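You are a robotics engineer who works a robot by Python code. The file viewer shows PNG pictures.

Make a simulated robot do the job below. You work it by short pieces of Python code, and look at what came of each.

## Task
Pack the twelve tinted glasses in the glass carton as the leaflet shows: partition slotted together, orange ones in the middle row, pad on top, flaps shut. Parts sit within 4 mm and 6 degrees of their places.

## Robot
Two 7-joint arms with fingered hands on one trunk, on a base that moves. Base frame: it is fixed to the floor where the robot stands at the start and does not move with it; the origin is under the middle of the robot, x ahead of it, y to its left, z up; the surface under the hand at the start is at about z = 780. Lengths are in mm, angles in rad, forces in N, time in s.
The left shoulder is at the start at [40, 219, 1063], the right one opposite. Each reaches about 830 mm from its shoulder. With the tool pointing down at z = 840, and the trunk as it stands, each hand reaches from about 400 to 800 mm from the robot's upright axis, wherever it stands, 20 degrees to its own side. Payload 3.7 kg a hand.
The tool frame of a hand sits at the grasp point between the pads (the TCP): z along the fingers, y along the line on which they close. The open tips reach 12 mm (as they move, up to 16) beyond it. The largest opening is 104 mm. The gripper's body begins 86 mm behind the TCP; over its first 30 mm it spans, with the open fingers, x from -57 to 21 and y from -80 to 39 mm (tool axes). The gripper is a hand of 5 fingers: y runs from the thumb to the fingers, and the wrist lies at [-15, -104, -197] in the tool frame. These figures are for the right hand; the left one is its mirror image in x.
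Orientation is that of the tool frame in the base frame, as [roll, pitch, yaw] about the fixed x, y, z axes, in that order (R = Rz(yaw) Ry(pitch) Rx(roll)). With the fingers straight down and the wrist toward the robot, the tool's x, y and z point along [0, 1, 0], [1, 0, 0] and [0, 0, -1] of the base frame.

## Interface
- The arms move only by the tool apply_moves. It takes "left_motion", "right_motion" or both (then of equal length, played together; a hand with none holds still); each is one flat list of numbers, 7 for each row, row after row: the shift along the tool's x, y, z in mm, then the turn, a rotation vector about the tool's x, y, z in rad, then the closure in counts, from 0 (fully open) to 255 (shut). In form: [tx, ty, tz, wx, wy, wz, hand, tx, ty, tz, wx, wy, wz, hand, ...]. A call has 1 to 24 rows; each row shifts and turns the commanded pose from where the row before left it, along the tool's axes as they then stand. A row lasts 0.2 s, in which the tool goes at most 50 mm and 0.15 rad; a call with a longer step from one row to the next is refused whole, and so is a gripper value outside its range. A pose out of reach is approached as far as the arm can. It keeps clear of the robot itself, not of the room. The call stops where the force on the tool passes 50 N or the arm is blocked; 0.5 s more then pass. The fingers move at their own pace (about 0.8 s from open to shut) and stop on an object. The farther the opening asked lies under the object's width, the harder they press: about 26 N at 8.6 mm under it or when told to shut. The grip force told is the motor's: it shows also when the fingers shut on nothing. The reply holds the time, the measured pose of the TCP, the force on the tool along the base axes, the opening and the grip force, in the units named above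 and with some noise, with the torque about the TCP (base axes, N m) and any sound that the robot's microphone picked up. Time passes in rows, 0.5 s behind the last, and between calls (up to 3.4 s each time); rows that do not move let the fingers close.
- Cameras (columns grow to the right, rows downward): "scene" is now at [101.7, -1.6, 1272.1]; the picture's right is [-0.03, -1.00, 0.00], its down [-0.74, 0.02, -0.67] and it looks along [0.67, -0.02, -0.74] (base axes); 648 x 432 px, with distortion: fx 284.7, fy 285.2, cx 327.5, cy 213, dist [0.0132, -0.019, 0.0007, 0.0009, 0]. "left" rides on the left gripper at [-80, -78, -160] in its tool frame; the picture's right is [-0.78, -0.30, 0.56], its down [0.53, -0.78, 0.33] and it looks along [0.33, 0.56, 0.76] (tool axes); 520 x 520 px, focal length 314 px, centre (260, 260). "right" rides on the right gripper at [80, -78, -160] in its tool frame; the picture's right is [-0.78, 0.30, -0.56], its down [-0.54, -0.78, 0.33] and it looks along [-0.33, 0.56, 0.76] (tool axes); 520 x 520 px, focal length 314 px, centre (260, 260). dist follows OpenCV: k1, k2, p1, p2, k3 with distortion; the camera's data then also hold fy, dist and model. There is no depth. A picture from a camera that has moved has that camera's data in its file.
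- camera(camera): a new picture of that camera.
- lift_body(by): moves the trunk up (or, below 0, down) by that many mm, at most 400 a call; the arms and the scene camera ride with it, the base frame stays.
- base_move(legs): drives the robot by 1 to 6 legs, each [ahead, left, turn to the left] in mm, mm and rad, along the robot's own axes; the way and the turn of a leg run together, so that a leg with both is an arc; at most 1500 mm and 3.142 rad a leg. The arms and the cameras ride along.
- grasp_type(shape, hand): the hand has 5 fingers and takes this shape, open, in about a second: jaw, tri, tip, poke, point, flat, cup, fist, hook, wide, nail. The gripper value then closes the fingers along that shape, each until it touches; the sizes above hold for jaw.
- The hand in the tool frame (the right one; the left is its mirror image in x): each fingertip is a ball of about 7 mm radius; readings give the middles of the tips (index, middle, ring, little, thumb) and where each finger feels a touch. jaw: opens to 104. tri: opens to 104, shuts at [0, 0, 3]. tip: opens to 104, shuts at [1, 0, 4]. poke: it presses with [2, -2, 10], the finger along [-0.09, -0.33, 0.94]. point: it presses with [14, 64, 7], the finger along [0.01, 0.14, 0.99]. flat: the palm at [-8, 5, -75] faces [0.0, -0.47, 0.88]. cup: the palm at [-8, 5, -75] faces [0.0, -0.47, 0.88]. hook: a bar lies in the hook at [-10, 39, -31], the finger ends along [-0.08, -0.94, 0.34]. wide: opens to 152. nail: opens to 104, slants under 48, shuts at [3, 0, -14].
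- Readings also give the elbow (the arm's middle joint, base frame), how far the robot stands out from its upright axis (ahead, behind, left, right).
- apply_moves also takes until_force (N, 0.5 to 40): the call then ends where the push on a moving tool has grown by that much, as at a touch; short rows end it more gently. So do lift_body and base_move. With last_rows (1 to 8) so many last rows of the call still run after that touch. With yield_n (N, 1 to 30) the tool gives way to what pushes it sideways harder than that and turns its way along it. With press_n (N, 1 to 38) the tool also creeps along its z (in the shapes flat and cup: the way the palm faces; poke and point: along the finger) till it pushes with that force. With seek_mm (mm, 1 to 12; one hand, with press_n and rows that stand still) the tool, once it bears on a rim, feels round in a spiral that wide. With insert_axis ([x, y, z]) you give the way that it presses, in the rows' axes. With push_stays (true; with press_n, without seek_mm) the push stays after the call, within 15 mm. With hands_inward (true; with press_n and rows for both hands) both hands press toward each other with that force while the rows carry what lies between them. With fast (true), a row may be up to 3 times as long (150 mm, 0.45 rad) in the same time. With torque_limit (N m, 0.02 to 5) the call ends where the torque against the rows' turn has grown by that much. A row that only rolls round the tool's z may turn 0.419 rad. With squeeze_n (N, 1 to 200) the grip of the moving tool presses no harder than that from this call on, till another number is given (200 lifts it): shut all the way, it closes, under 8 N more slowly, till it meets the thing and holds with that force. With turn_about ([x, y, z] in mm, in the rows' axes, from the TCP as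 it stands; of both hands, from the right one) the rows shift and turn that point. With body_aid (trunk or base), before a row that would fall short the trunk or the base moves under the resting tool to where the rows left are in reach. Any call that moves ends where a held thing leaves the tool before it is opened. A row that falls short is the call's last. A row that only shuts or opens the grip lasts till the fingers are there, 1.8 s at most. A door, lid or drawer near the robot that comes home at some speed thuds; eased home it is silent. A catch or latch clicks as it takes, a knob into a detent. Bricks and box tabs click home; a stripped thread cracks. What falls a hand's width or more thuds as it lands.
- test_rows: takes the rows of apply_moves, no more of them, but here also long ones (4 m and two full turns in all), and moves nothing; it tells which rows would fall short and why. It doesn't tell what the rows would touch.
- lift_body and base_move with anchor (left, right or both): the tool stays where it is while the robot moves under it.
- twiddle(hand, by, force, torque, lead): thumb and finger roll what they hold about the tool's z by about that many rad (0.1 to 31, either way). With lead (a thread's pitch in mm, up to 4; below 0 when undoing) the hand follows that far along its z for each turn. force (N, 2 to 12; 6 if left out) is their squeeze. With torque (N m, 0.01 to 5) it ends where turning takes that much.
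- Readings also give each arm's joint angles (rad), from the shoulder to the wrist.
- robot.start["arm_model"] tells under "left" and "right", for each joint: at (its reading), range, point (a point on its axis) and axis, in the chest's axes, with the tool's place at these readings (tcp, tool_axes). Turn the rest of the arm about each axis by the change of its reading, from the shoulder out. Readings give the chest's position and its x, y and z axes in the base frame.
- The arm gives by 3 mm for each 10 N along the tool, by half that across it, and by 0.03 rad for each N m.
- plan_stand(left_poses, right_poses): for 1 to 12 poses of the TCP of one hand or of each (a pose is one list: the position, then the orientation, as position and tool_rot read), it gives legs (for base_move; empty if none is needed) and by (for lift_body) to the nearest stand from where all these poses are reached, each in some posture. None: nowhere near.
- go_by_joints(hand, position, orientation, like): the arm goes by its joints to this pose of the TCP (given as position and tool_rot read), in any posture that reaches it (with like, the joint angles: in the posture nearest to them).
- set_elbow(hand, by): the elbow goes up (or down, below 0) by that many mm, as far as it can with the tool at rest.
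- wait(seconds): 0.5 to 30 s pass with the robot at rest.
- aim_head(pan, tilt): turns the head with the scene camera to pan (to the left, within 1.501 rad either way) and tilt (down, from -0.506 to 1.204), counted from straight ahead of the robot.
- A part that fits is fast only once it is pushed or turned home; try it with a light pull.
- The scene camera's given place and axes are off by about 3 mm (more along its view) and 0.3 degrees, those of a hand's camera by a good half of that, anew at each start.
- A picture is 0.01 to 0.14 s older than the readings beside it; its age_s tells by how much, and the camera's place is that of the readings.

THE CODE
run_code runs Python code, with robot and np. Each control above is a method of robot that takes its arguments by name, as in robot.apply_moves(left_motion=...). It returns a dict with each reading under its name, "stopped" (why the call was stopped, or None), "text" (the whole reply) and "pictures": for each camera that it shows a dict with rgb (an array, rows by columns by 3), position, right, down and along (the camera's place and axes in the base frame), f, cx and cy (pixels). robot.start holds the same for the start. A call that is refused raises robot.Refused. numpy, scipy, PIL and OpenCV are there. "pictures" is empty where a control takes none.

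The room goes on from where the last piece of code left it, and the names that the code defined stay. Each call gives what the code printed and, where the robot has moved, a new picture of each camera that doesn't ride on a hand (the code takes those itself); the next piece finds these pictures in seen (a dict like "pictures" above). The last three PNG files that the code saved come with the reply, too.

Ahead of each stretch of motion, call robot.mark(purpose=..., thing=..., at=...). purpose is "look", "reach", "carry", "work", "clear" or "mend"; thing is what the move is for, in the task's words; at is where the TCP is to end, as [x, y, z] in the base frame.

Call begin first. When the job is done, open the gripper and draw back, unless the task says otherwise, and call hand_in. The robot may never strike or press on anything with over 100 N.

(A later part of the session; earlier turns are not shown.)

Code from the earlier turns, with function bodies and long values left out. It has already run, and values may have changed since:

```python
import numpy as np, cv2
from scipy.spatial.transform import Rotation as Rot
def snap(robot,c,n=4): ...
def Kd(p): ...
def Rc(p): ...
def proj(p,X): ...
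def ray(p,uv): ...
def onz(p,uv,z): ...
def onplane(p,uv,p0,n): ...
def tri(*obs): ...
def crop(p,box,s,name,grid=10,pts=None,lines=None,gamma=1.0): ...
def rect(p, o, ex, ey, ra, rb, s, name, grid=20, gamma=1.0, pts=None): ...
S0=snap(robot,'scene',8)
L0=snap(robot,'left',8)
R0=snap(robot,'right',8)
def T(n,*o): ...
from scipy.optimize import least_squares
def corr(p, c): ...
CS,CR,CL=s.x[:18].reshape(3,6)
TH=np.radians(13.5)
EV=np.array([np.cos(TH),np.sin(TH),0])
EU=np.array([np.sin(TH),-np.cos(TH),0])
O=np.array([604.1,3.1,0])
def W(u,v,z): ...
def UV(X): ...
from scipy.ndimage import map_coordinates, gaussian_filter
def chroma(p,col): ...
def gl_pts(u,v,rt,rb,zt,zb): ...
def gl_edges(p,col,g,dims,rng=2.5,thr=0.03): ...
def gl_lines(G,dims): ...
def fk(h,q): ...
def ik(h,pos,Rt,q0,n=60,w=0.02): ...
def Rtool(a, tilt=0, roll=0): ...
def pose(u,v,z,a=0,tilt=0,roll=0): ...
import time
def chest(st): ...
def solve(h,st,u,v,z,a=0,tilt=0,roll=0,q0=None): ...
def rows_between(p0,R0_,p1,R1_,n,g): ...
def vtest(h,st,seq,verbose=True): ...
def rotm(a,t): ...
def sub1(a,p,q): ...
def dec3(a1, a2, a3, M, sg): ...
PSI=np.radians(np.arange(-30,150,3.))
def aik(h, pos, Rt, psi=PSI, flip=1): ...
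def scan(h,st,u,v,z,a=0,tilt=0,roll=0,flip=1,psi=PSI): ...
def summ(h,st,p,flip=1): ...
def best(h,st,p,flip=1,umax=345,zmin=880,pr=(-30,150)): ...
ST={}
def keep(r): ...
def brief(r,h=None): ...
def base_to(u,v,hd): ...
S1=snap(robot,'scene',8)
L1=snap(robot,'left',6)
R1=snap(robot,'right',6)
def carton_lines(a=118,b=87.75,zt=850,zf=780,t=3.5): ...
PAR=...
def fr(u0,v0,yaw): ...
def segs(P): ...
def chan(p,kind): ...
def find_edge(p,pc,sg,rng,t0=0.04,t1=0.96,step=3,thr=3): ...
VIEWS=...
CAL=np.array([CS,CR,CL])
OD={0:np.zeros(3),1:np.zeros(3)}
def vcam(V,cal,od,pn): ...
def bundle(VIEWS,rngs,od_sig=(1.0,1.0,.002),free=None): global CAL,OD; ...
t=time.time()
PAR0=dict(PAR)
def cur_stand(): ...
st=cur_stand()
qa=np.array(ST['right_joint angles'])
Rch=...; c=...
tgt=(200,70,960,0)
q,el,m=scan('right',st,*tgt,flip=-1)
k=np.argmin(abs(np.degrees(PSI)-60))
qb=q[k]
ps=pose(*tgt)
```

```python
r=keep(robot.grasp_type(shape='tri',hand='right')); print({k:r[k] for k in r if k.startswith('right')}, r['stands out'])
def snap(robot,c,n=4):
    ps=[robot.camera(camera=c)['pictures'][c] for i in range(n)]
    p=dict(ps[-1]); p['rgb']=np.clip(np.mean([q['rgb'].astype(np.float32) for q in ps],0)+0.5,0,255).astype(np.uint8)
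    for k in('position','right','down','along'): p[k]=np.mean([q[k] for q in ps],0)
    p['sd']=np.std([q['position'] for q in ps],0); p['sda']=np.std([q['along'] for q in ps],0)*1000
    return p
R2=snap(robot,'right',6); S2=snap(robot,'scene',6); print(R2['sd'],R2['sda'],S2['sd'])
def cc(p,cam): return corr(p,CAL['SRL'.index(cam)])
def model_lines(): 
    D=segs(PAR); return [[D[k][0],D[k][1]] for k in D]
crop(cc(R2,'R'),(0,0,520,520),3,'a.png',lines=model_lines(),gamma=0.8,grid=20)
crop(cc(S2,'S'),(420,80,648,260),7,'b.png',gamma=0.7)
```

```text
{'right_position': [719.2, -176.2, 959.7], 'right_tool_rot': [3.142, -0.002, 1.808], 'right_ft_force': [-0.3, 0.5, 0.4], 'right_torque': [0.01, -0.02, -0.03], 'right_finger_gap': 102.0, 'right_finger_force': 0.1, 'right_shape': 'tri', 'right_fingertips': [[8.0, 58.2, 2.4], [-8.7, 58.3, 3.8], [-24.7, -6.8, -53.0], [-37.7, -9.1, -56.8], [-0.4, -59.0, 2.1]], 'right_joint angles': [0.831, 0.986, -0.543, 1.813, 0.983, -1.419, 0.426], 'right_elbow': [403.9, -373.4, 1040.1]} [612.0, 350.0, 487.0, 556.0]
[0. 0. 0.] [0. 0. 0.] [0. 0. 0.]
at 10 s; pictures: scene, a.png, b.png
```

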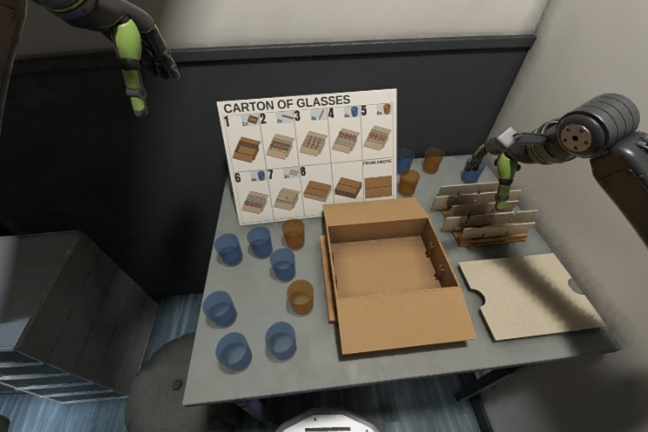

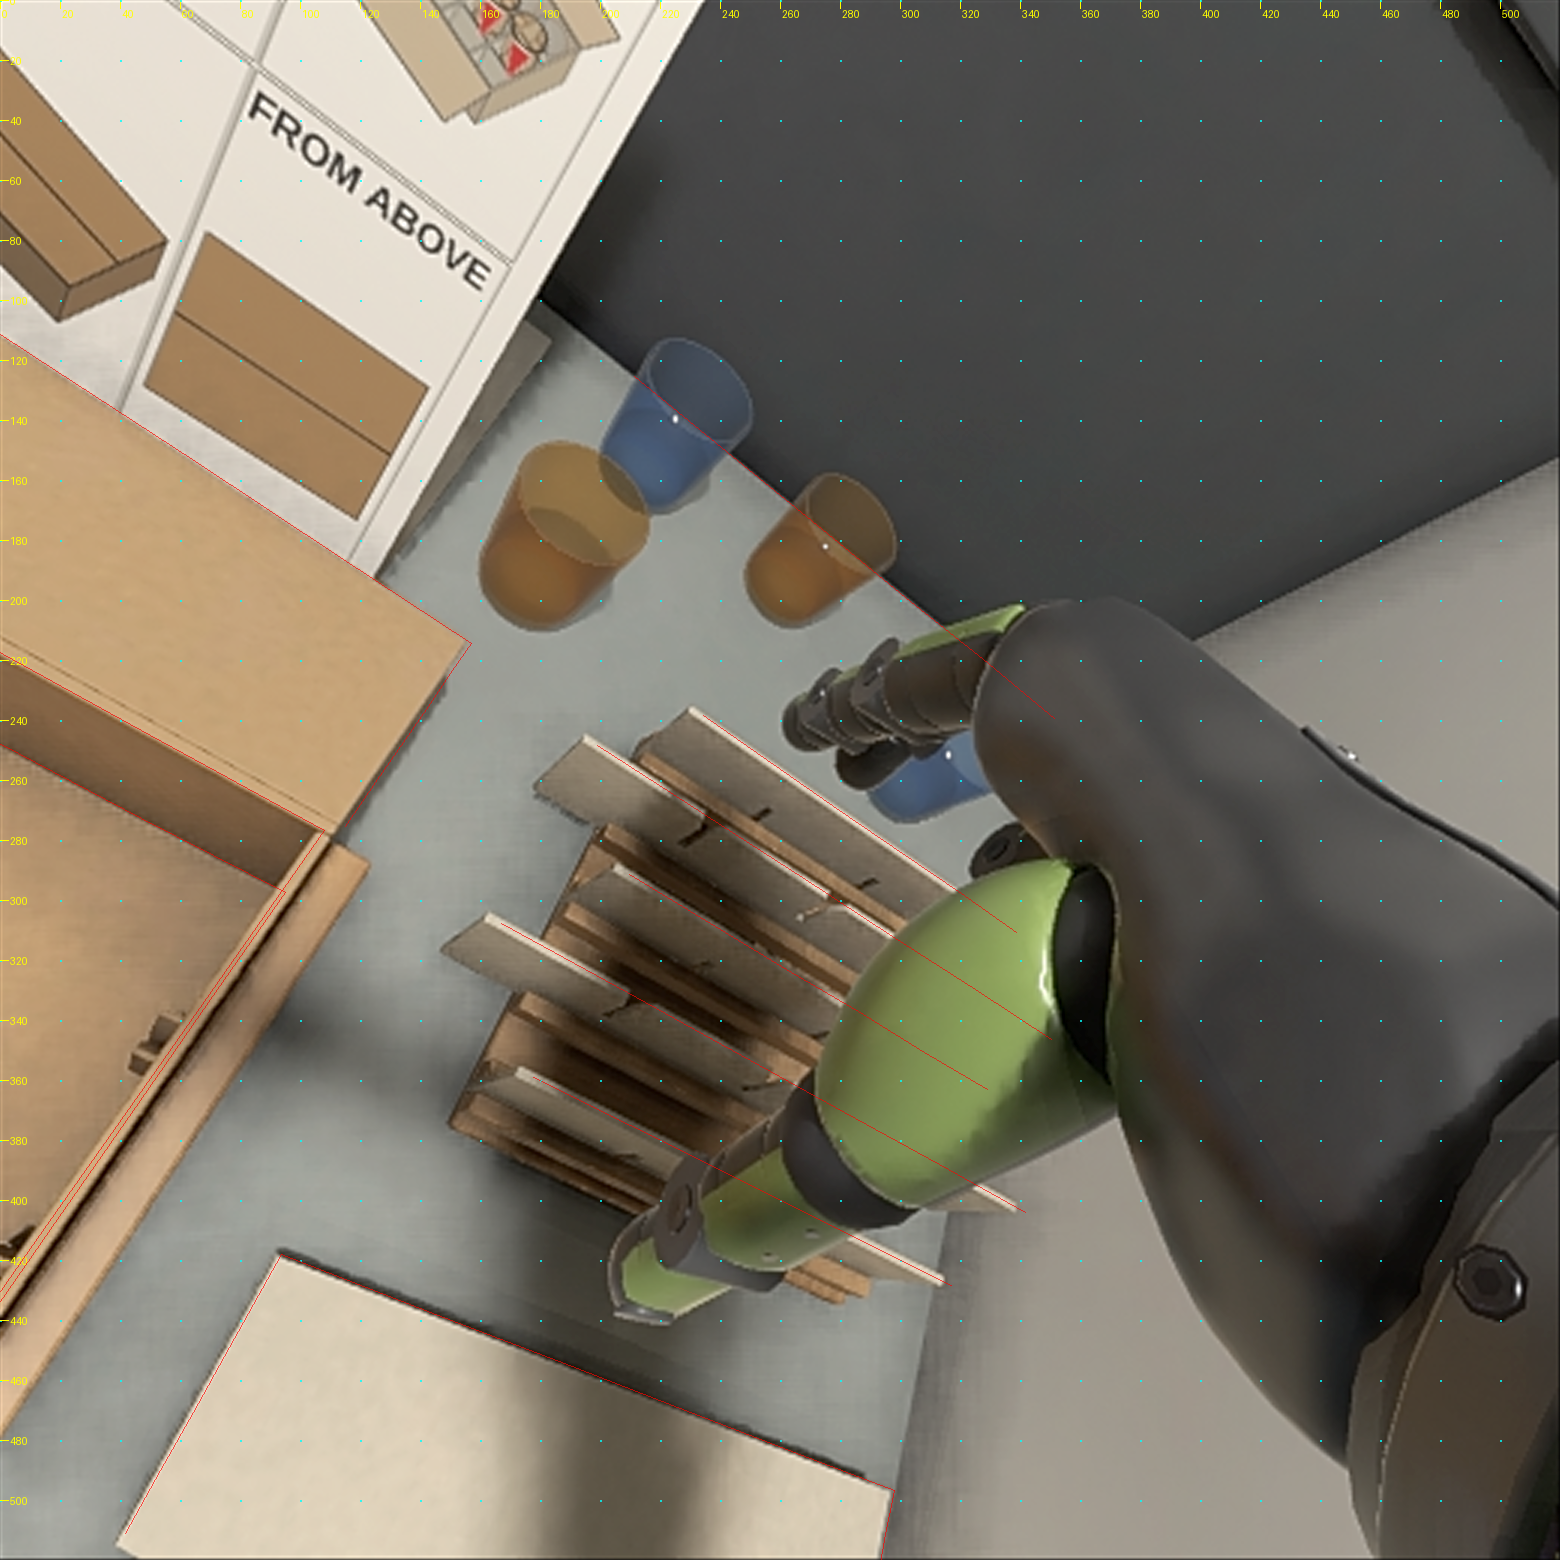

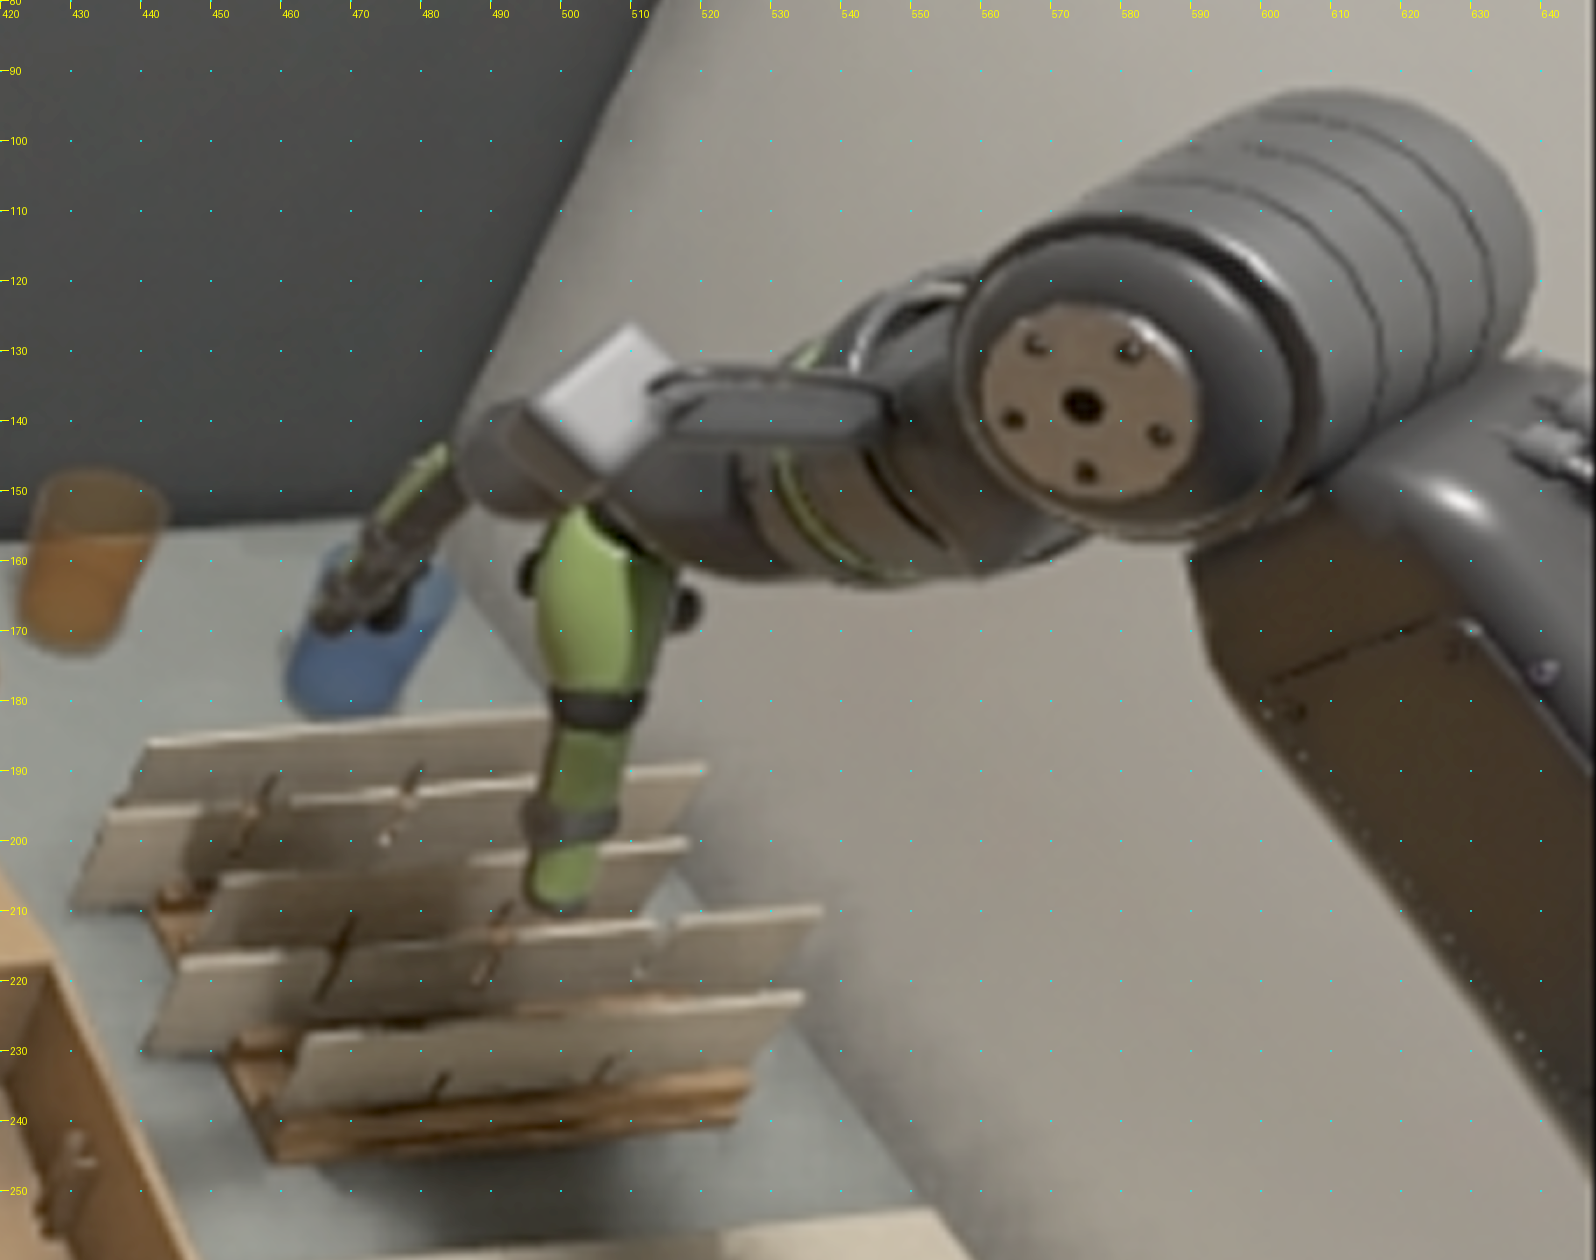

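```python
VIEWS+=[dict(p=R2,cam=1,stand=1,e='rimF rimR:.2:.96 flF ff ffR pF pL2 pR2 s1:.03:.25 s1:.65:.96 s2:.03:.18 s2:.27:.45 s2:.87:.97 s3:.03:.45 s4:.03:.2 s4:.28:.46 s5:.03:.6 tB:.02:.4'),
 dict(p=S2,cam=0,stand=1,e='rimF rimR flF flR:.75:.97 ff ffR ffL nf nfR nfL pF pN pL1 pL2 pR1 pR2 s1 s2 s3 s4 s5:.04:.8 tF:.04:.7 tL')]
PAR['pz']=797; bundle(VIEWS,[2.5,1.5])
def profile(pc,A,B,n=None,w=None,kind='l'):
    A=np.array(A);B=np.array(B); L_=np.linalg.norm(B-A); ts=np.arange(0,L_,0.1); q=proj(pc,A+ts[:,None]*(B-A)/L_)
    a=pc['rgb'].astype(float).mean(2); return ts,map_coordinates(a,[q[:,1],q[:,0]],order=3,cval=0)
def steps(pc,A,B,thr=6):
    ts,pr=profile(pc,A,B); g=np.gradient(gaussian_filter(pr,5),0.1); out=[]
    for i in range(5,len(g)-5):
        if abs(g[i])>thr and abs(g[i])==abs(g[max(0,i-20):i+20]).max(): out.append((ts[i],g[i]))
    return out
for vi in [1,4,6,7]:
    V=VIEWS[vi]; pc=vcam(V,CAL,OD,V['pn'])
    for i in range(1,6):
        Q=fr(287.5,PAR['v%d'%i],PAR['sy']); print(vi,i,' '.join(f'{t+155:.1f}({g:.0f})' for t,g in steps(pc,Q(-132.5,0,PAR['zs']),Q(132.5,0,PAR['zs']),12)))
```

```text
0 0  rimF:-0.0 rimR:0.1 flF:-0.0 flR:-0.0 ff:-0.0 ffR:0.1 ffL:-0.1 nf:0.0 nfR:0.1 nfL:-0.6 pF:0.2 pN:0.0 pL1:0.2 pL2:0.1 pR1:0.1 pR2:-0.1 s1:-0.1 s2:-0.1 s3:0.0 s4:-0.1 s5:0.3 tF:0.0 tL:0.1 tB:0.0
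1 0  rimF:0.1 rimR:-0.0 flF:-0.1 flR:-0.1 ff:0.1 ffR:0.0 ffL:-0.1 nf:-0.0 nfR:-0.0 pF:0.0 pN:-0.0 pL1:0.1 pL2:-0.1 s1:0.1 s2:0.1 s3:0.0 s4:-0.0 s5:0.0 tB:0.0 tF:-0.3
2 0  rimF:0.1 flF:0.4 ff:-0.1 ffR:-0.0 ffL:0.1 tL:0.1
0 1  rimF:-0.1 rimR:0.1 flF:-0.1 flR:0.1 ff:0.0 ffR:0.1 ffL:0.0 nf:-0.0 nfR:0.0 nfL:0.0 pF:0.0 pN:-0.0 pL1:-0.0 pL2:0.2 pR1:0.0 pR2:0.0 s1:0.0 s2:0.1 s3:-0.1 s4:-0.1 s5:0.2 tF:0.1 tL:0.0 tB:-0.0
1 1  rimF:0.0 rimR:-0.0 rimN:-0.0 rimL:-0.0 flF:0.0 flR:-0.0 flL:0.1 ff:0.0 ffR:0.0 ffL:-0.0 pF:-0.0 pL2:0.0 pR2:0.1 s1:-0.1 s2:-0.1 s2:-0.0 s3:0.0 s4:0.0 s5:-0.0
2 1  tL:-0.1
1 1  rimF:0.0 rimR:-0.0 flF:0.0 ff:0.0 ffR:-0.1 pF:-0.1 pL2:-0.1 pR2:-0.1 s1:-0.5 s1:0.1 s2:-0.0 s2:0.1 s2:-0.1 s3:0.1 s4:-0.0 s4:0.1 s5:-0.1 tB:0.1
0 1  rimF:-0.0 rimR:0.1 flF:-0.0 flR:0.0 ff:-0.1 ffR:0.1 ffL:0.0 nf:-0.1 nfR:0.0 nfL:0.0 pF:0.1 pN:-0.1 pL1:-0.0 pL2:0.1 pR1:0.0 pR2:-0.1 s1:-0.1 s2:0.0 s3:-0.1 s4:-0.0 s5:0.2 tF:-0.0 tL:-0.0
cu=-3.3(0.9) cv=-4.1(1.0) cy=0.0028(0.0015) a=116.8(0.2) b=87.4(0.1) zt=853.8(1.2) zf=785.0(1.3) aw=120.6(0.2) vff=178.2(0.4) zff=830.4(1.2) vnf=-178.1(0.3) znf=831.6(1.2) pu=282.5(1.1) pv=-93.4(1.1) py=0.0020(0.0017) pa=115.0(0.2) pb=85.4(0.1) pz=798.8(1.3) zs=837.5(1.3) sy=0.0022(0.0017) v1=55.0(1.1) v2=91.1(1.1) v3=127.2(1.1) v4=163.4(1.2) v5=199.9(1.2) tz=778.9(1.3) tf=-218.6(1.1) tl=-403.5(1.1) tr=427.0(10.0) tb=396.4(1.6) ty=0.0021(0.0016)
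[[ 0.548  -0.9792  5.8738 -0.0059 -0.0075 -0.0018]
 [-0.0605  0.6974 -1.2485  0.0018 -0.0021  0.0015]
 [ 0.1467 -0.0253 -0.1281 -0.0004  0.0013  0.0023]] {0: array([-1.505 ,  0.755 ,  0.0004]), 1: array([0., 0., 0.])} [[ 0.0456 -0.1345  0.065   0.0003  0.0003 -0.0001]
 [-0.276   0.0197 -0.2774  0.0001 -0.001   0.0002]
 [ 0.1725 -0.1058 -0.0291  0.0002  0.0005 -0.0003]
 [-0.0529  0.0348  0.0656 -0.0001 -0.0003  0.    ]
 [ 0.0956  0.0281  0.2237  0.0003  0.0003 -0.0002]
 [-0.1662  0.1047  0.0271 -0.0002 -0.0004  0.0004]
 [ 0.1778 -0.0176  0.0342 -0.0003  0.0006  0.0001]
 [ 0.0159  0.0844 -0.1077 -0.0003 -0.0001  0.0001]]
1 1 162.8(16) 179.3(14) 195.7(56) 200.3(16) 250.0(-61) 265.6(13) 269.8(18) 273.8(39) 284.1(-70) 320.1(53) 327.8(-87) 369.6(16)
1 2 166.5(73) 217.6(-38) 227.0(42) 263.7(-79) 378.8(23) 381.9(-23) 388.0(33)
1 3 181.8(18) 188.5(15) 195.9(23) 200.4(29) 215.5(15) 218.4(-12) 223.1(13) 230.9(13) 247.5(16) 299.0(-69) 379.7(16)
1 4 166.2(54) 207.0(-19) 209.8(21) 217.5(-48) 227.7(62) 233.8(14) 277.4(-53) 284.9(48) 292.2(16) 300.8(15) 335.1(-38) 340.9(-20) 389.6(29) 393.1(-17)
1 5 195.9(43) 210.2(-15) 295.5(-16) 356.2(12) 367.9(-50) 383.7(-13) 406.3(23) 409.5(-14)
4 1 159.6(-51) 168.7(16) 170.8(-17) 273.1(37) 369.0(-57)
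4 2 166.2(42) 169.4(29) 198.8(-55) 269.7(15) 333.7(33) 337.7(-26) 345.4(27) 398.8(-24)
4 3 167.9(-32) 170.4(36) 195.6(47) 223.2(-81) 233.7(24) 392.4(13)
4 4 165.7(31) 170.1(22) 218.1(-40) 227.7(32) 236.7(-51)
4 5 196.0(58) 248.1(-53)
6 1 183.9(-36) 195.8(63) 202.3(-15) 266.9(-17) 275.4(17) 325.9(48) 368.9(-64)
6 2 166.1(60) 210.3(-16) 218.3(-31) 224.0(12) 277.0(22) 281.5(-20) 288.2(-60) 296.4(39) 376.0(69) 397.7(-27)
6 3 185.0(41) 195.6(81) 199.2(-15) 201.6(-13) 205.4(-13) 285.2(17) 288.5(19) 297.1(-53)
6 4 166.0(62) 201.5(-39) 208.3(13) 217.7(-58) 227.2(13) 244.9(16) 257.3(-13) 265.2(13) 276.6(-90) 285.7(42) 310.5(-75) 398.2(-15)
6 5 195.4(56) 335.5(-66) 389.7(36) 392.4(-50) 395.5(-35)
7 1 194.3(18) 368.4(-21)
7 2 165.7(23) 200.7(-13)
7 3 194.8(17) 308.7(-25) 335.7(14) 368.6(-15)
7 4 277.5(-20) 284.5(23) 331.0(-28) 365.4(20)
7 5 196.5(13) 354.9(-25) 394.5(19)
at 10 s; pictures: none, as the robot has not moved
```

```python
GRIP={'left':0,'right':0}
def mpose(h): return np.array(ST[h+'_position'],float),Rot.from_euler('xyz',ST[h+'_tool_rot']).as_matrix()
def g_of(gap): return float(np.clip(255*(1-gap/103.5),0,255))
def make_path(p0,R0_,g0,wps,vmax=42,wmax=0.13,acc=14,n=None,vend=None):
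    # wps: list of dict(p,R,g,r): corner rounded with radius r ; returns list of (p,R,g)
    Ps=[np.array(p0,float)]+[np.array(w['p'],float) for w in wps]; Rs=[R0_]; gs=[g0]
    for w in wps: Rs.append(w.get('R',Rs[-1])); gs.append(w.get('g',gs[-1]))
    rv=[np.zeros(3)]
    for i in range(1,len(Rs)): rv.append(Rot.from_matrix(Rs[i]@R0_.T).as_rotvec())
    K=vmax/wmax; Z=np.array([np.r_[p,K*r_,g] for p,r_,g in zip(Ps,rv,gs)])
    def dist(a,b): d=b-a; return max(np.linalg.norm(d[:3]),np.linalg.norm(d[3:6]),1e-6)
    pts=[Z[0]]
    for i in range(1,len(Z)-1):
        l1,l2=dist(Z[i-1],Z[i]),dist(Z[i],Z[i+1]); r_=wps[i-1].get('r',30)
        a=Z[i]+(Z[i-1]-Z[i])*min(r_/l1,0.5 if i>1 else 0.95); b=Z[i]+(Z[i+1]-Z[i])*min(r_/l2,0.5 if i<len(Z)-2 else 0.95)
        for t in np.linspace(0,1,12): pts.append((1-t)**2*a+2*t*(1-t)*Z[i]+t*t*b)
    pts.append(Z[-1]); pts=np.array(pts); s=np.r_[0,np.cumsum([dist(a,b) for a,b in zip(pts[:-1],pts[1:])])]; Lt=s[-1]
    def prof(n_):
        i=np.arange(n_); return np.minimum(np.minimum(acc*(i+0.8),(vend or acc)*(n_-i-0.2)),vmax)
    if n is None:
        n=1
        while prof(n).sum()<Lt: n+=1
    v=prof(n); ss=np.cumsum(v)/v.sum()*Lt
    out=[]
    for x in ss:
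        z=np.array([np.interp(x,s,pts[:,k]) for k in range(7)]); out.append((z[:3],Rot.from_rotvec(z[3:6]/K).as_matrix()@R0_,z[6]))
    return out
def to_rows(p0,R0_,path):
    rows=[]; pp,Rp=p0,R0_
    for p,R_,g in path:
        rows+=[float(x) for x in Rp.T@(p-pp)]+[float(x) for x in Rot.from_matrix(Rp.T@R_).as_rotvec()]+[float(np.clip(g,0,255))]; pp,Rp=p,R_
    return rows
def wp(u,v,z,a=None,g=None,r=30,tilt=0,roll=0,R=None):
    d=dict(p=W(u,v,z),r=r)
    if a is not None: d['R']=Rtool(a,tilt,roll)
    if R is not None: d['R']=R
    if g is not None: d['g']=g
    return d
def plan(h,wps,hold=0,**k):
    p0,R0_=mpose(h); path=make_path(p0,R0_,GRIP[h],wps,**k); path+=[path[-1]]*hold
    return to_rows(p0,R0_,path)
def send(rows,quiet=False,**k):
    # rows: dict hand-> flat list
    n=len(next(iter(rows.values())))//7; r=None
    for i in range(0,n,24):
        part={h+'_motion':v[7*i:7*(i+24)] for h,v in rows.items()}
        r=keep(robot.apply_moves(**part,**k))
        for h,v in rows.items(): GRIP[h]=v[7*i:7*(i+24)][-1]
        if r['stopped']: break
    if not quiet:
        for h in rows: brief(r,h)
    extra=[l for l in r['text'].split('\n') if not l.split(':')[0].strip() in KNOWN]
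    if extra: print('  >>',' | '.join(extra))
    return r
KNOWN=set(robot.start.keys())
def check(rows):
    n=len(next(iter(rows.values())))//7
    t=robot.test_rows(**{h+'_motion':v[:7*24] for h,v in rows.items()})['text']
    t=' '.join(l for l in t.split('\n') if 'fingertips at' not in l)
    if t.strip()!='every row is in reach': raise RuntimeError(t)
def go(h,wps,hold=0,mv={},quiet=False,**k):
    rows={h:plan(h,wps,hold,**k)}; check(rows); return send(rows,quiet,**mv)
def mark(purpose,thing,u,v,z): robot.mark(purpose=purpose,thing=thing,at=[round(float(x),1) for x in W(u,v,z)])
def tips(h):
    p,R_=mpose(h); return np.array([UV(p+R_@np.array(t)) for t in ST[h+'_fingertips']])
def angs(h):
    p,R_=mpose(h); y=R_[:,1]; a=np.degrees(np.arctan2(-y@EU,y@EV)); return np.r_[a,np.degrees(Rot.from_matrix(Rtool(a).T@R_).as_rotvec()[:2])]
mark('reach','long partition strip',263,91,829)
r=go('right',[wp(255,89,890,0.13,g=g_of(18),r=25),wp(263,91,856)])
print(angs('right'),ST['right_fingertips'],tips('right'))
R3=snap(robot,'right',4); S3=snap(robot,'scene',4)
crop(cc(R3,'R'),(0,100,400,500),3.5,'a.png',lines=model_lines(),gamma=0.8,grid=20)
crop(cc(S3,'S'),(420,130,580,260),8,'b.png',gamma=0.7)
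```

```text
stopped: None | t 11.8
  right uv [262.98  89.58 856.5 ] F [-0.7, 0.0, 0.7] T [0.02, -0.01, 0.02] gap 22.8 ff 6.3 elb [ 316.57 -305.75 1018.1 ] q [0.656, 0.977, -0.55, 1.552, 0.967, -1.105, 0.215]
  >> right joints allow a turn about the tool's z of: [2.618, -1.571]
[ 0.26 -0.02 -0.29] [[8.3, 16.7, 3.4], [-8.8, 17.4, 2.9], [-25.0, -7.1, -56.0], [-35.8, -8.2, -61.9], [0.7, -18.2, 2.5]] [[254.62 106.25 853.07]
 [271.71 107.03 853.65]
 [287.73  82.57 912.62]
 [298.51  81.52 918.57]
 [262.38  71.38 853.99]]
at 12 s; pictures: scene, a.png, b.png
```

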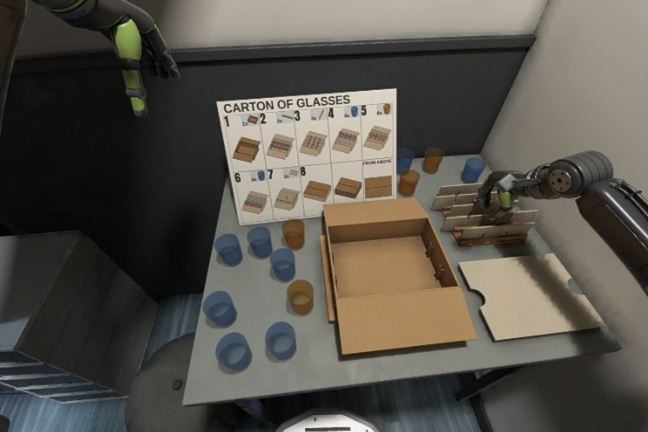

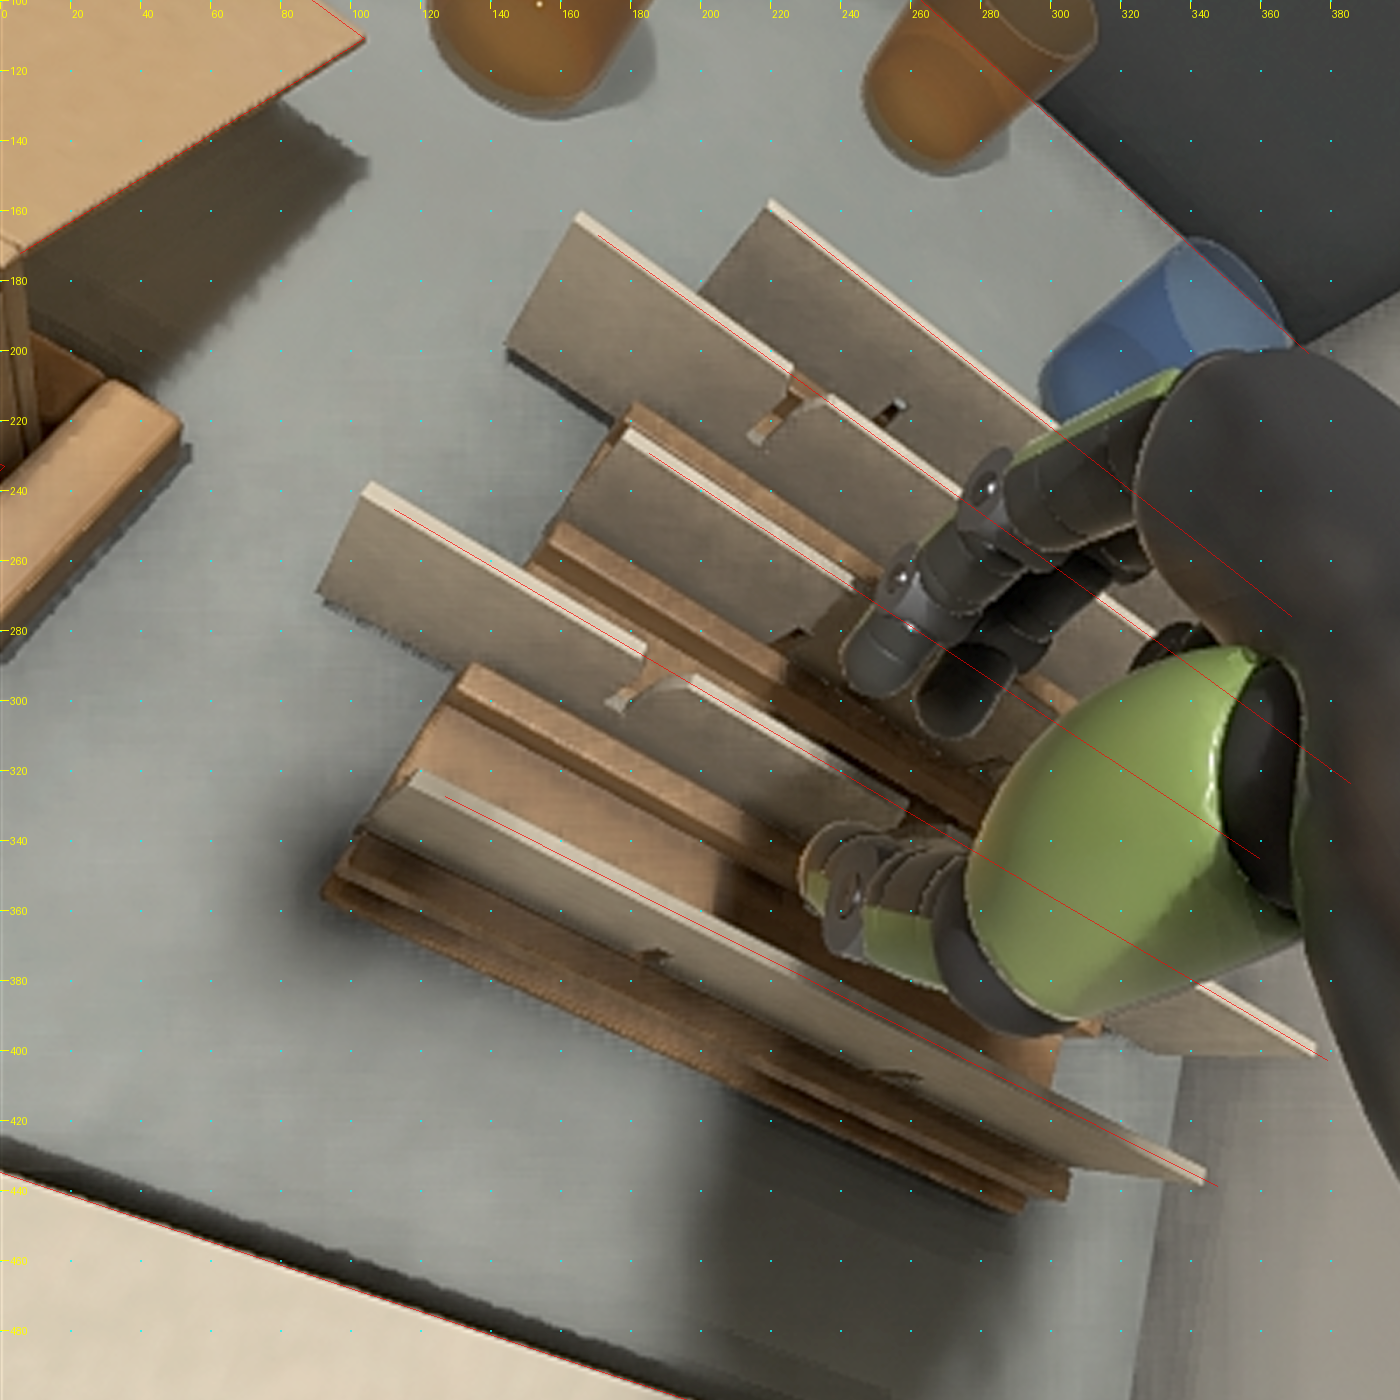

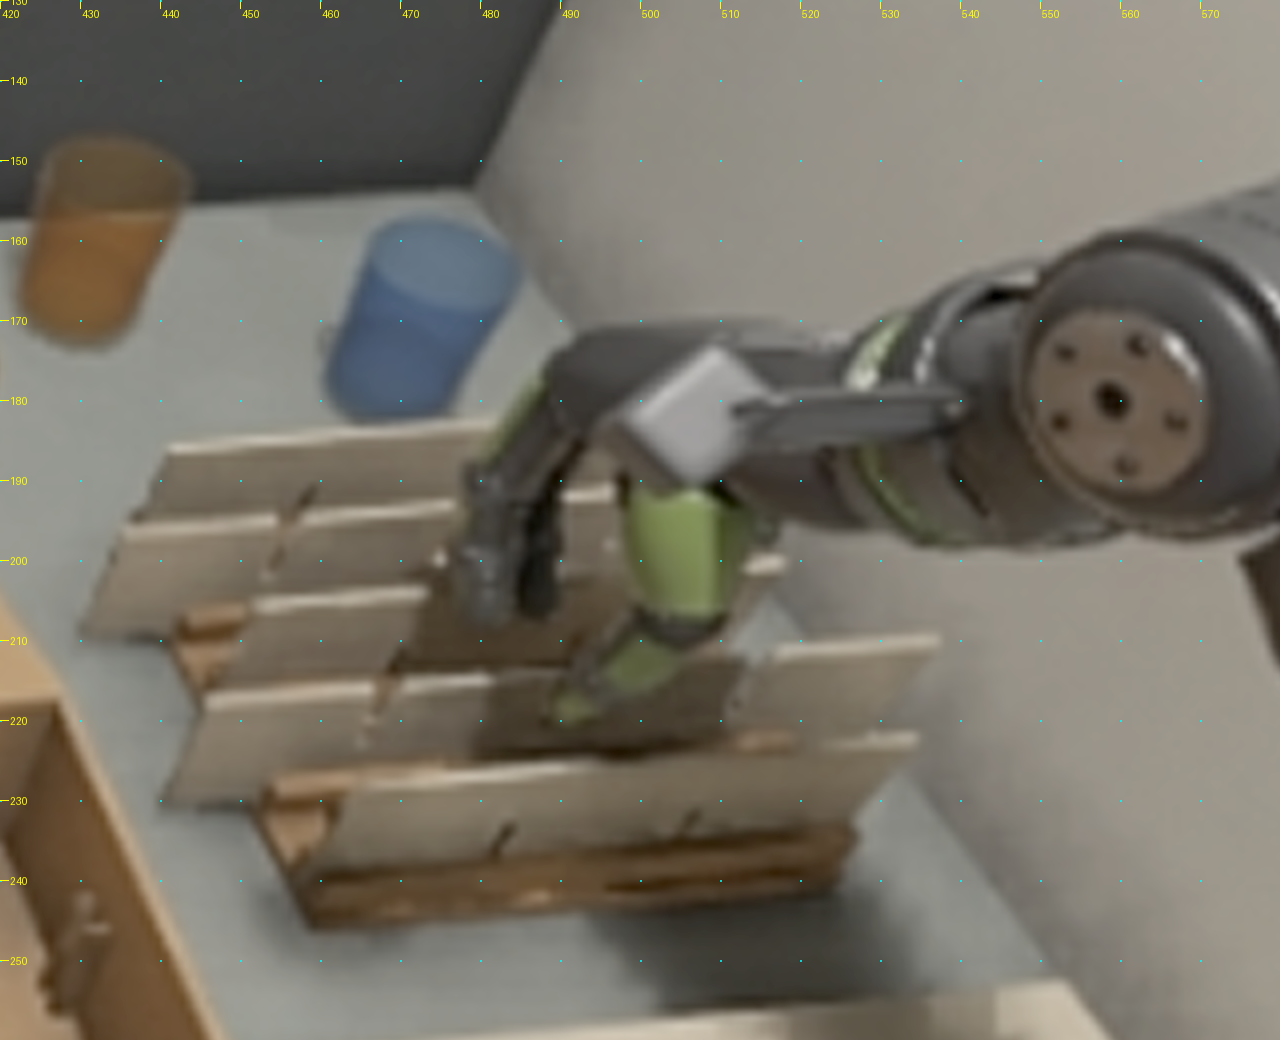

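```python
p,R_=mpose('right')
tp=[p+R_@np.array(t) for t in ST['right_fingertips']]
crop(cc(R3,'R'),(210,200,380,410),7,'a.png',gamma=0.7,pts=tp)
crop(cc(S3,'S'),(465,170,525,230),20,'b.png',gamma=0.7,pts=tp)
rect(cc(R3,'R'),p,R_[:,1],-R_[:,2],(-90,90),(-30,110),8,'c.png',grid=10,gamma=0.7)
```

```text
at 12 s; pictures: a.png, b.png, c.png
```

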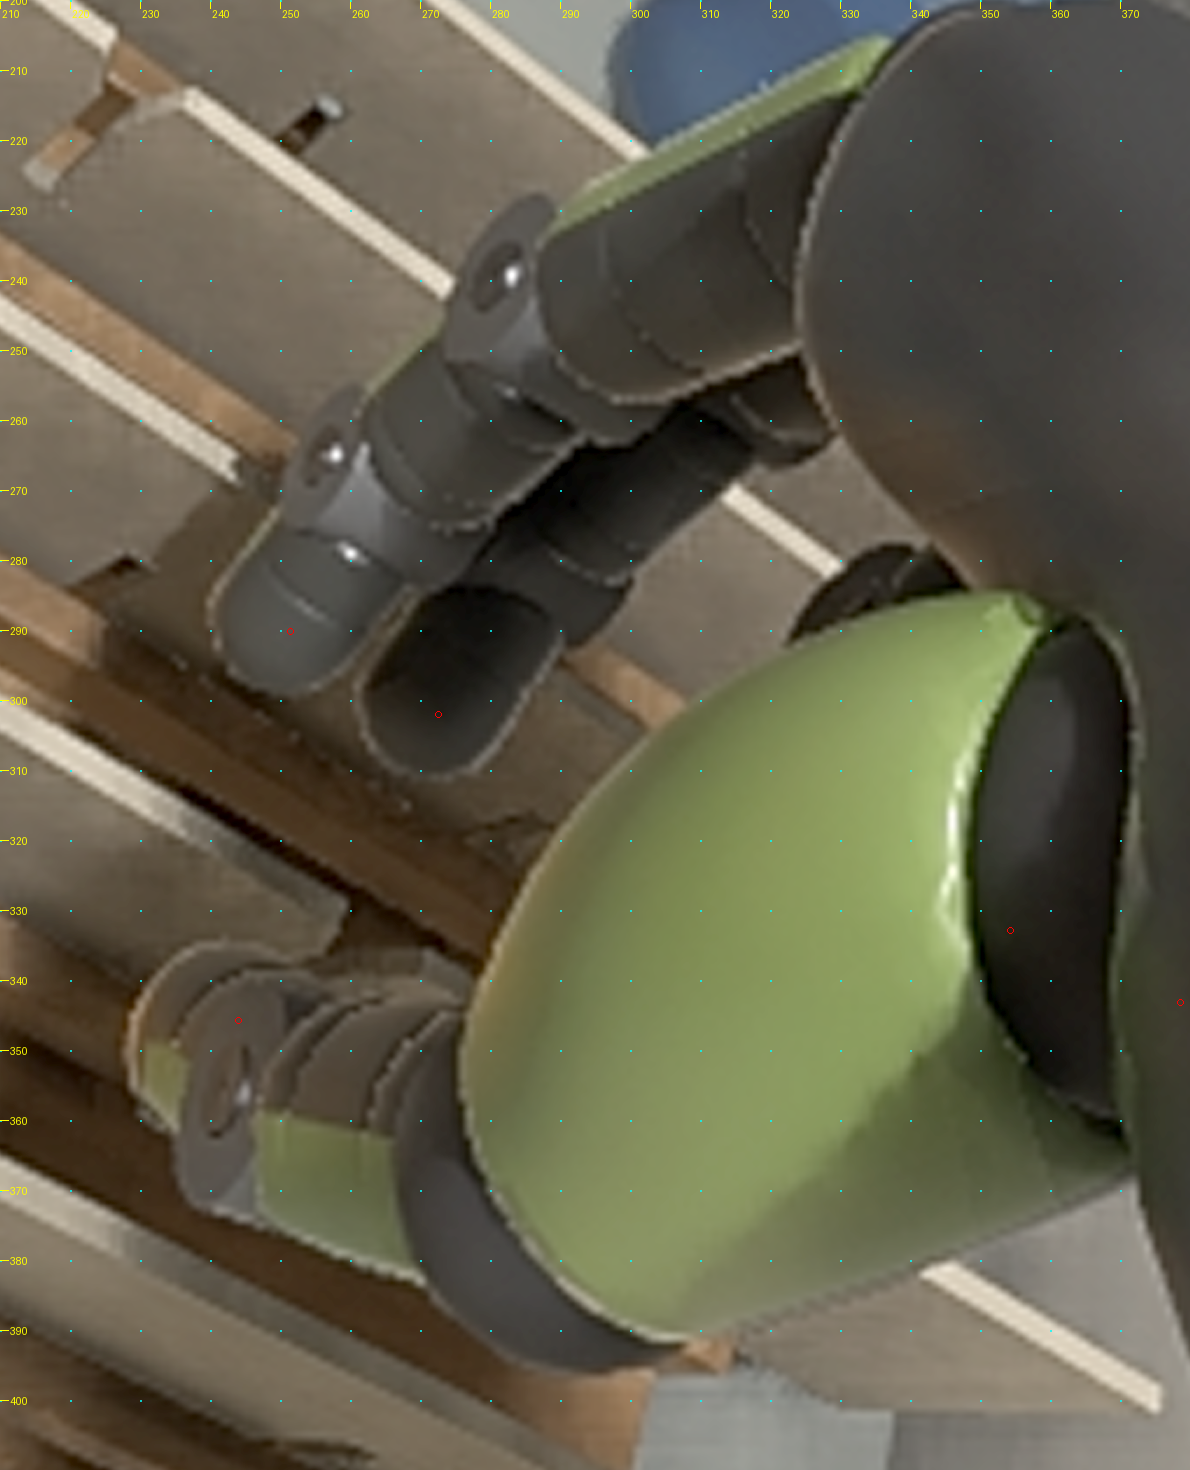

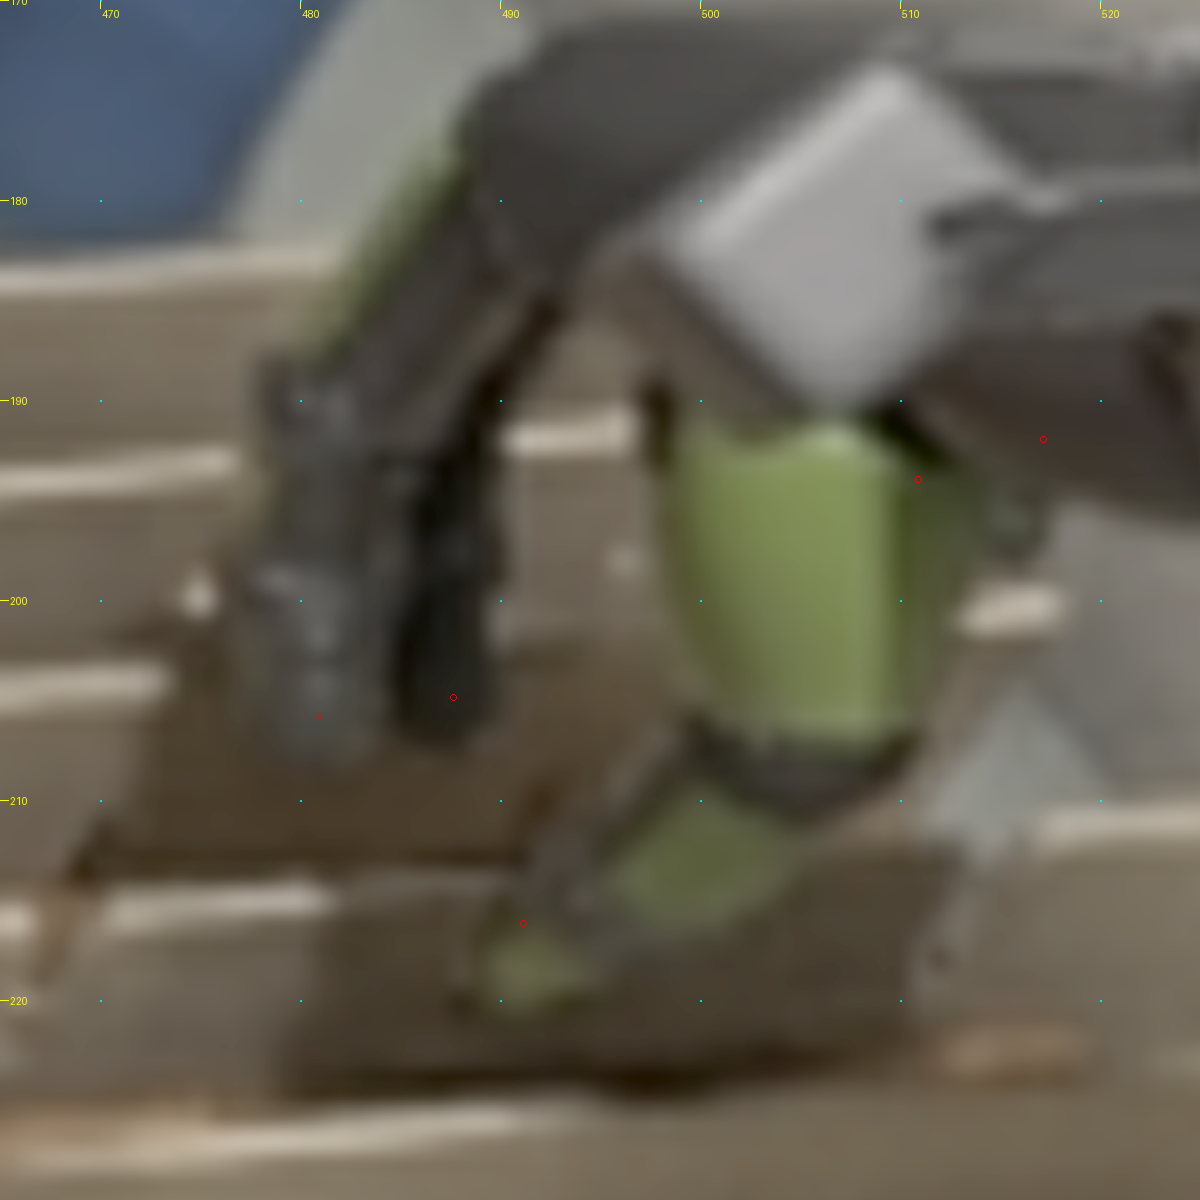

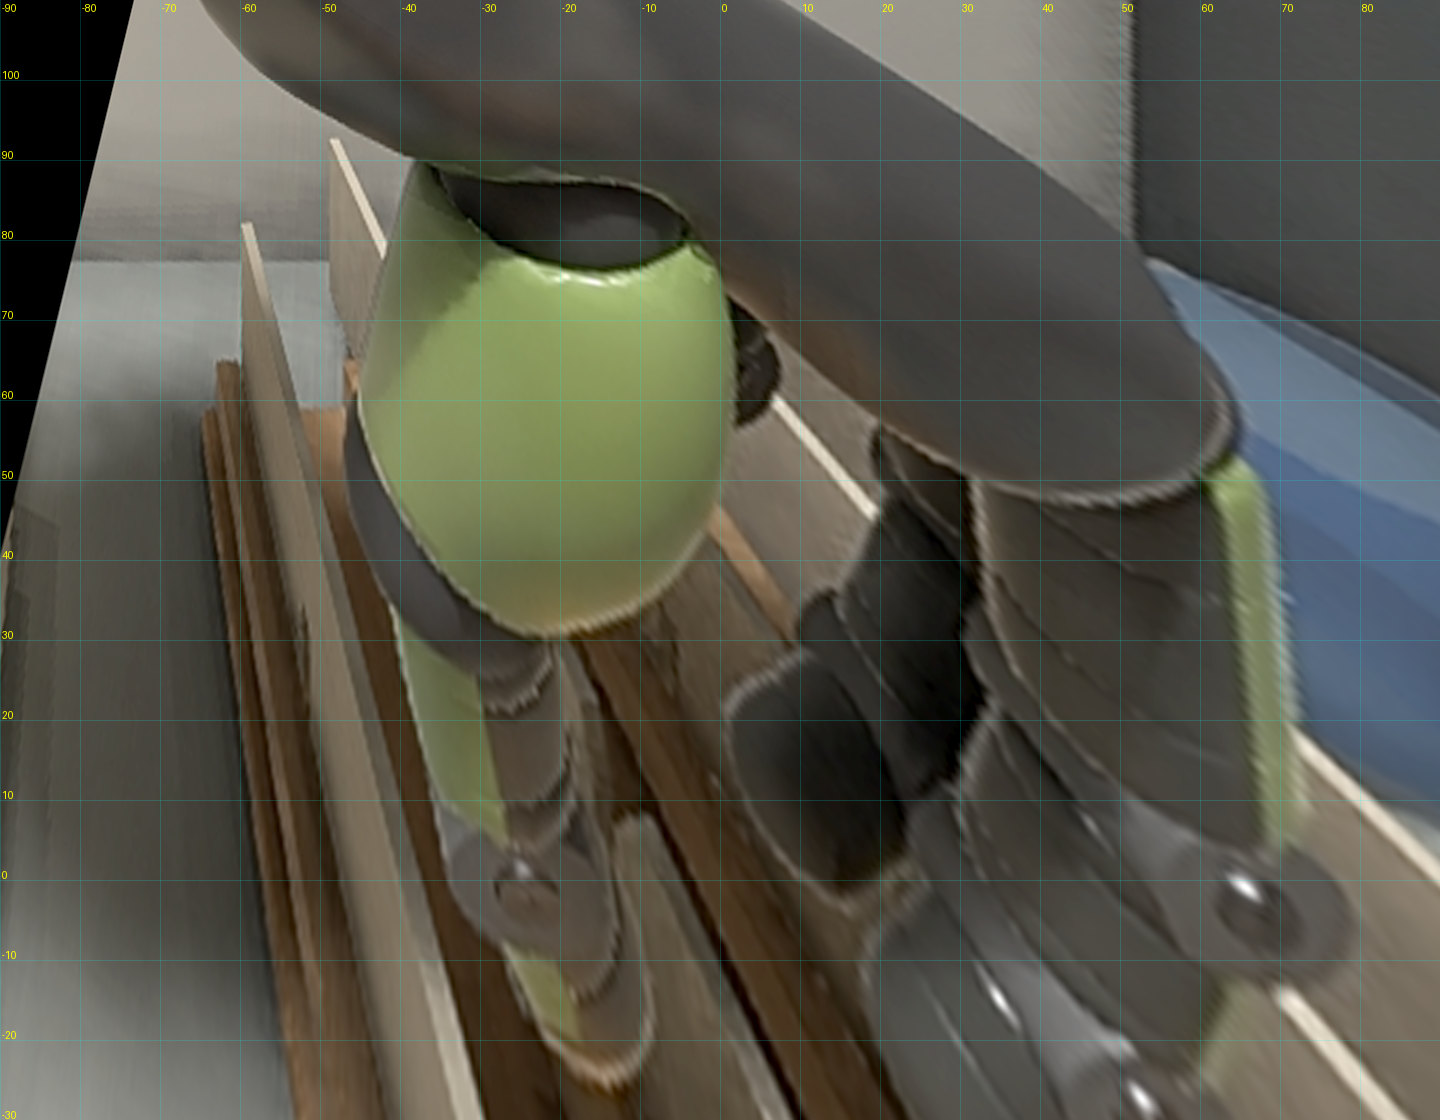

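```python
mark('reach','long partition strip',263,91.5,830)
r=go('right',[wp(263,91.5,846,0.13,g=g_of(11.5),r=3),wp(263,91.5,830)],vmax=9,acc=6,mv=dict(until_force=6))
print(angs('right'),ST['right_fingertips'])
if not r['stopped']:
    r=send({'right':[0,0,0,0,0,0,255]},squeeze_n=15); print(r['text'][r['text'].find('right_position'):r['text'].find('trunk')])
R4=snap(robot,'right',4)
crop(cc(R4,'R'),(0,150,400,480),4,'a.png',lines=model_lines(),gamma=0.8,grid=20)
```

```text
stopped: None | t 13.4
  right uv [262.35  92.51 829.7 ] F [-0.6, -0.4, 0.4] T [0.01, 0.03, 0.0] gap 10.3 ff 0.0 elb [ 312.64 -302.85 1003.2 ] q [0.621, 0.953, -0.559, 1.511, 0.946, -1.049, 0.206]
  >> right joints allow a turn about the tool's z of: [2.443, -1.396]
[-0.14  0.15  0.17] [[8.5, 13.4, 4.3], [-8.8, 12.6, 3.9], [-25.3, -6.9, -54.9], [-35.8, -8.2, -61.9], [0.0, -12.9, 3.3]]
stopped: None | t 14.3
  right uv [262.22  92.85 830.2 ] F [-0.3, -0.1, 0.4] T [0.01, 0.03, -0.02] gap 0.2 ff 14.6 elb [ 312.64 -302.85 1003.2 ] q [0.621, 0.953, -0.559, 1.511, 0.946, -1.049, 0.206]
  >> left_mean force: [-0.23, 0.23, -0.16] | right_mean force: [0.34, -0.09, 0.29] | right_touch: [[9.0, 0.9, 4.0], [-8.4, 1.8, 3.4], -, -, [-0.2, -2.0, 2.6]] | right joints allow a turn about the tool's z of: [2.443, -1.396]
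right_position: [755.6, -230.2, 830.2]
right_tool_rot: [-3.141, -0.003, 1.804]
right_ft_force: [-0.3, -0.1, 0.4]
right_mean force: [0.34, -0.09, 0.29]
right_torque: [0.01, 0.03, -0.02]
right_finger_gap: 0.2
right_finger_force: 14.6
right_shape: tri
right_fingertips: [[8.6, 5.9, 4.0], [-8.6, 6.5, 2.6], [-25.3, -7.3, -55.5], [-37.1, -8.1, -62.5], [-0.7, -6.9, 3.6]]
right_touch: [[9.0, 0.9, 4.0], [-8.4, 1.8, 3.4], -, -, [-0.2, -2.0, 2.6]]
right_joint angles: [0.621, 0.953, -0.559, 1.511, 0.946, -1.049, 0.206]
right_elbow: [382.6, -371.6, 1003.2]
right joints allow a turn about the tool's z of: [2.443, -1.396]
at 14 s; pictures: scene, a.png
```

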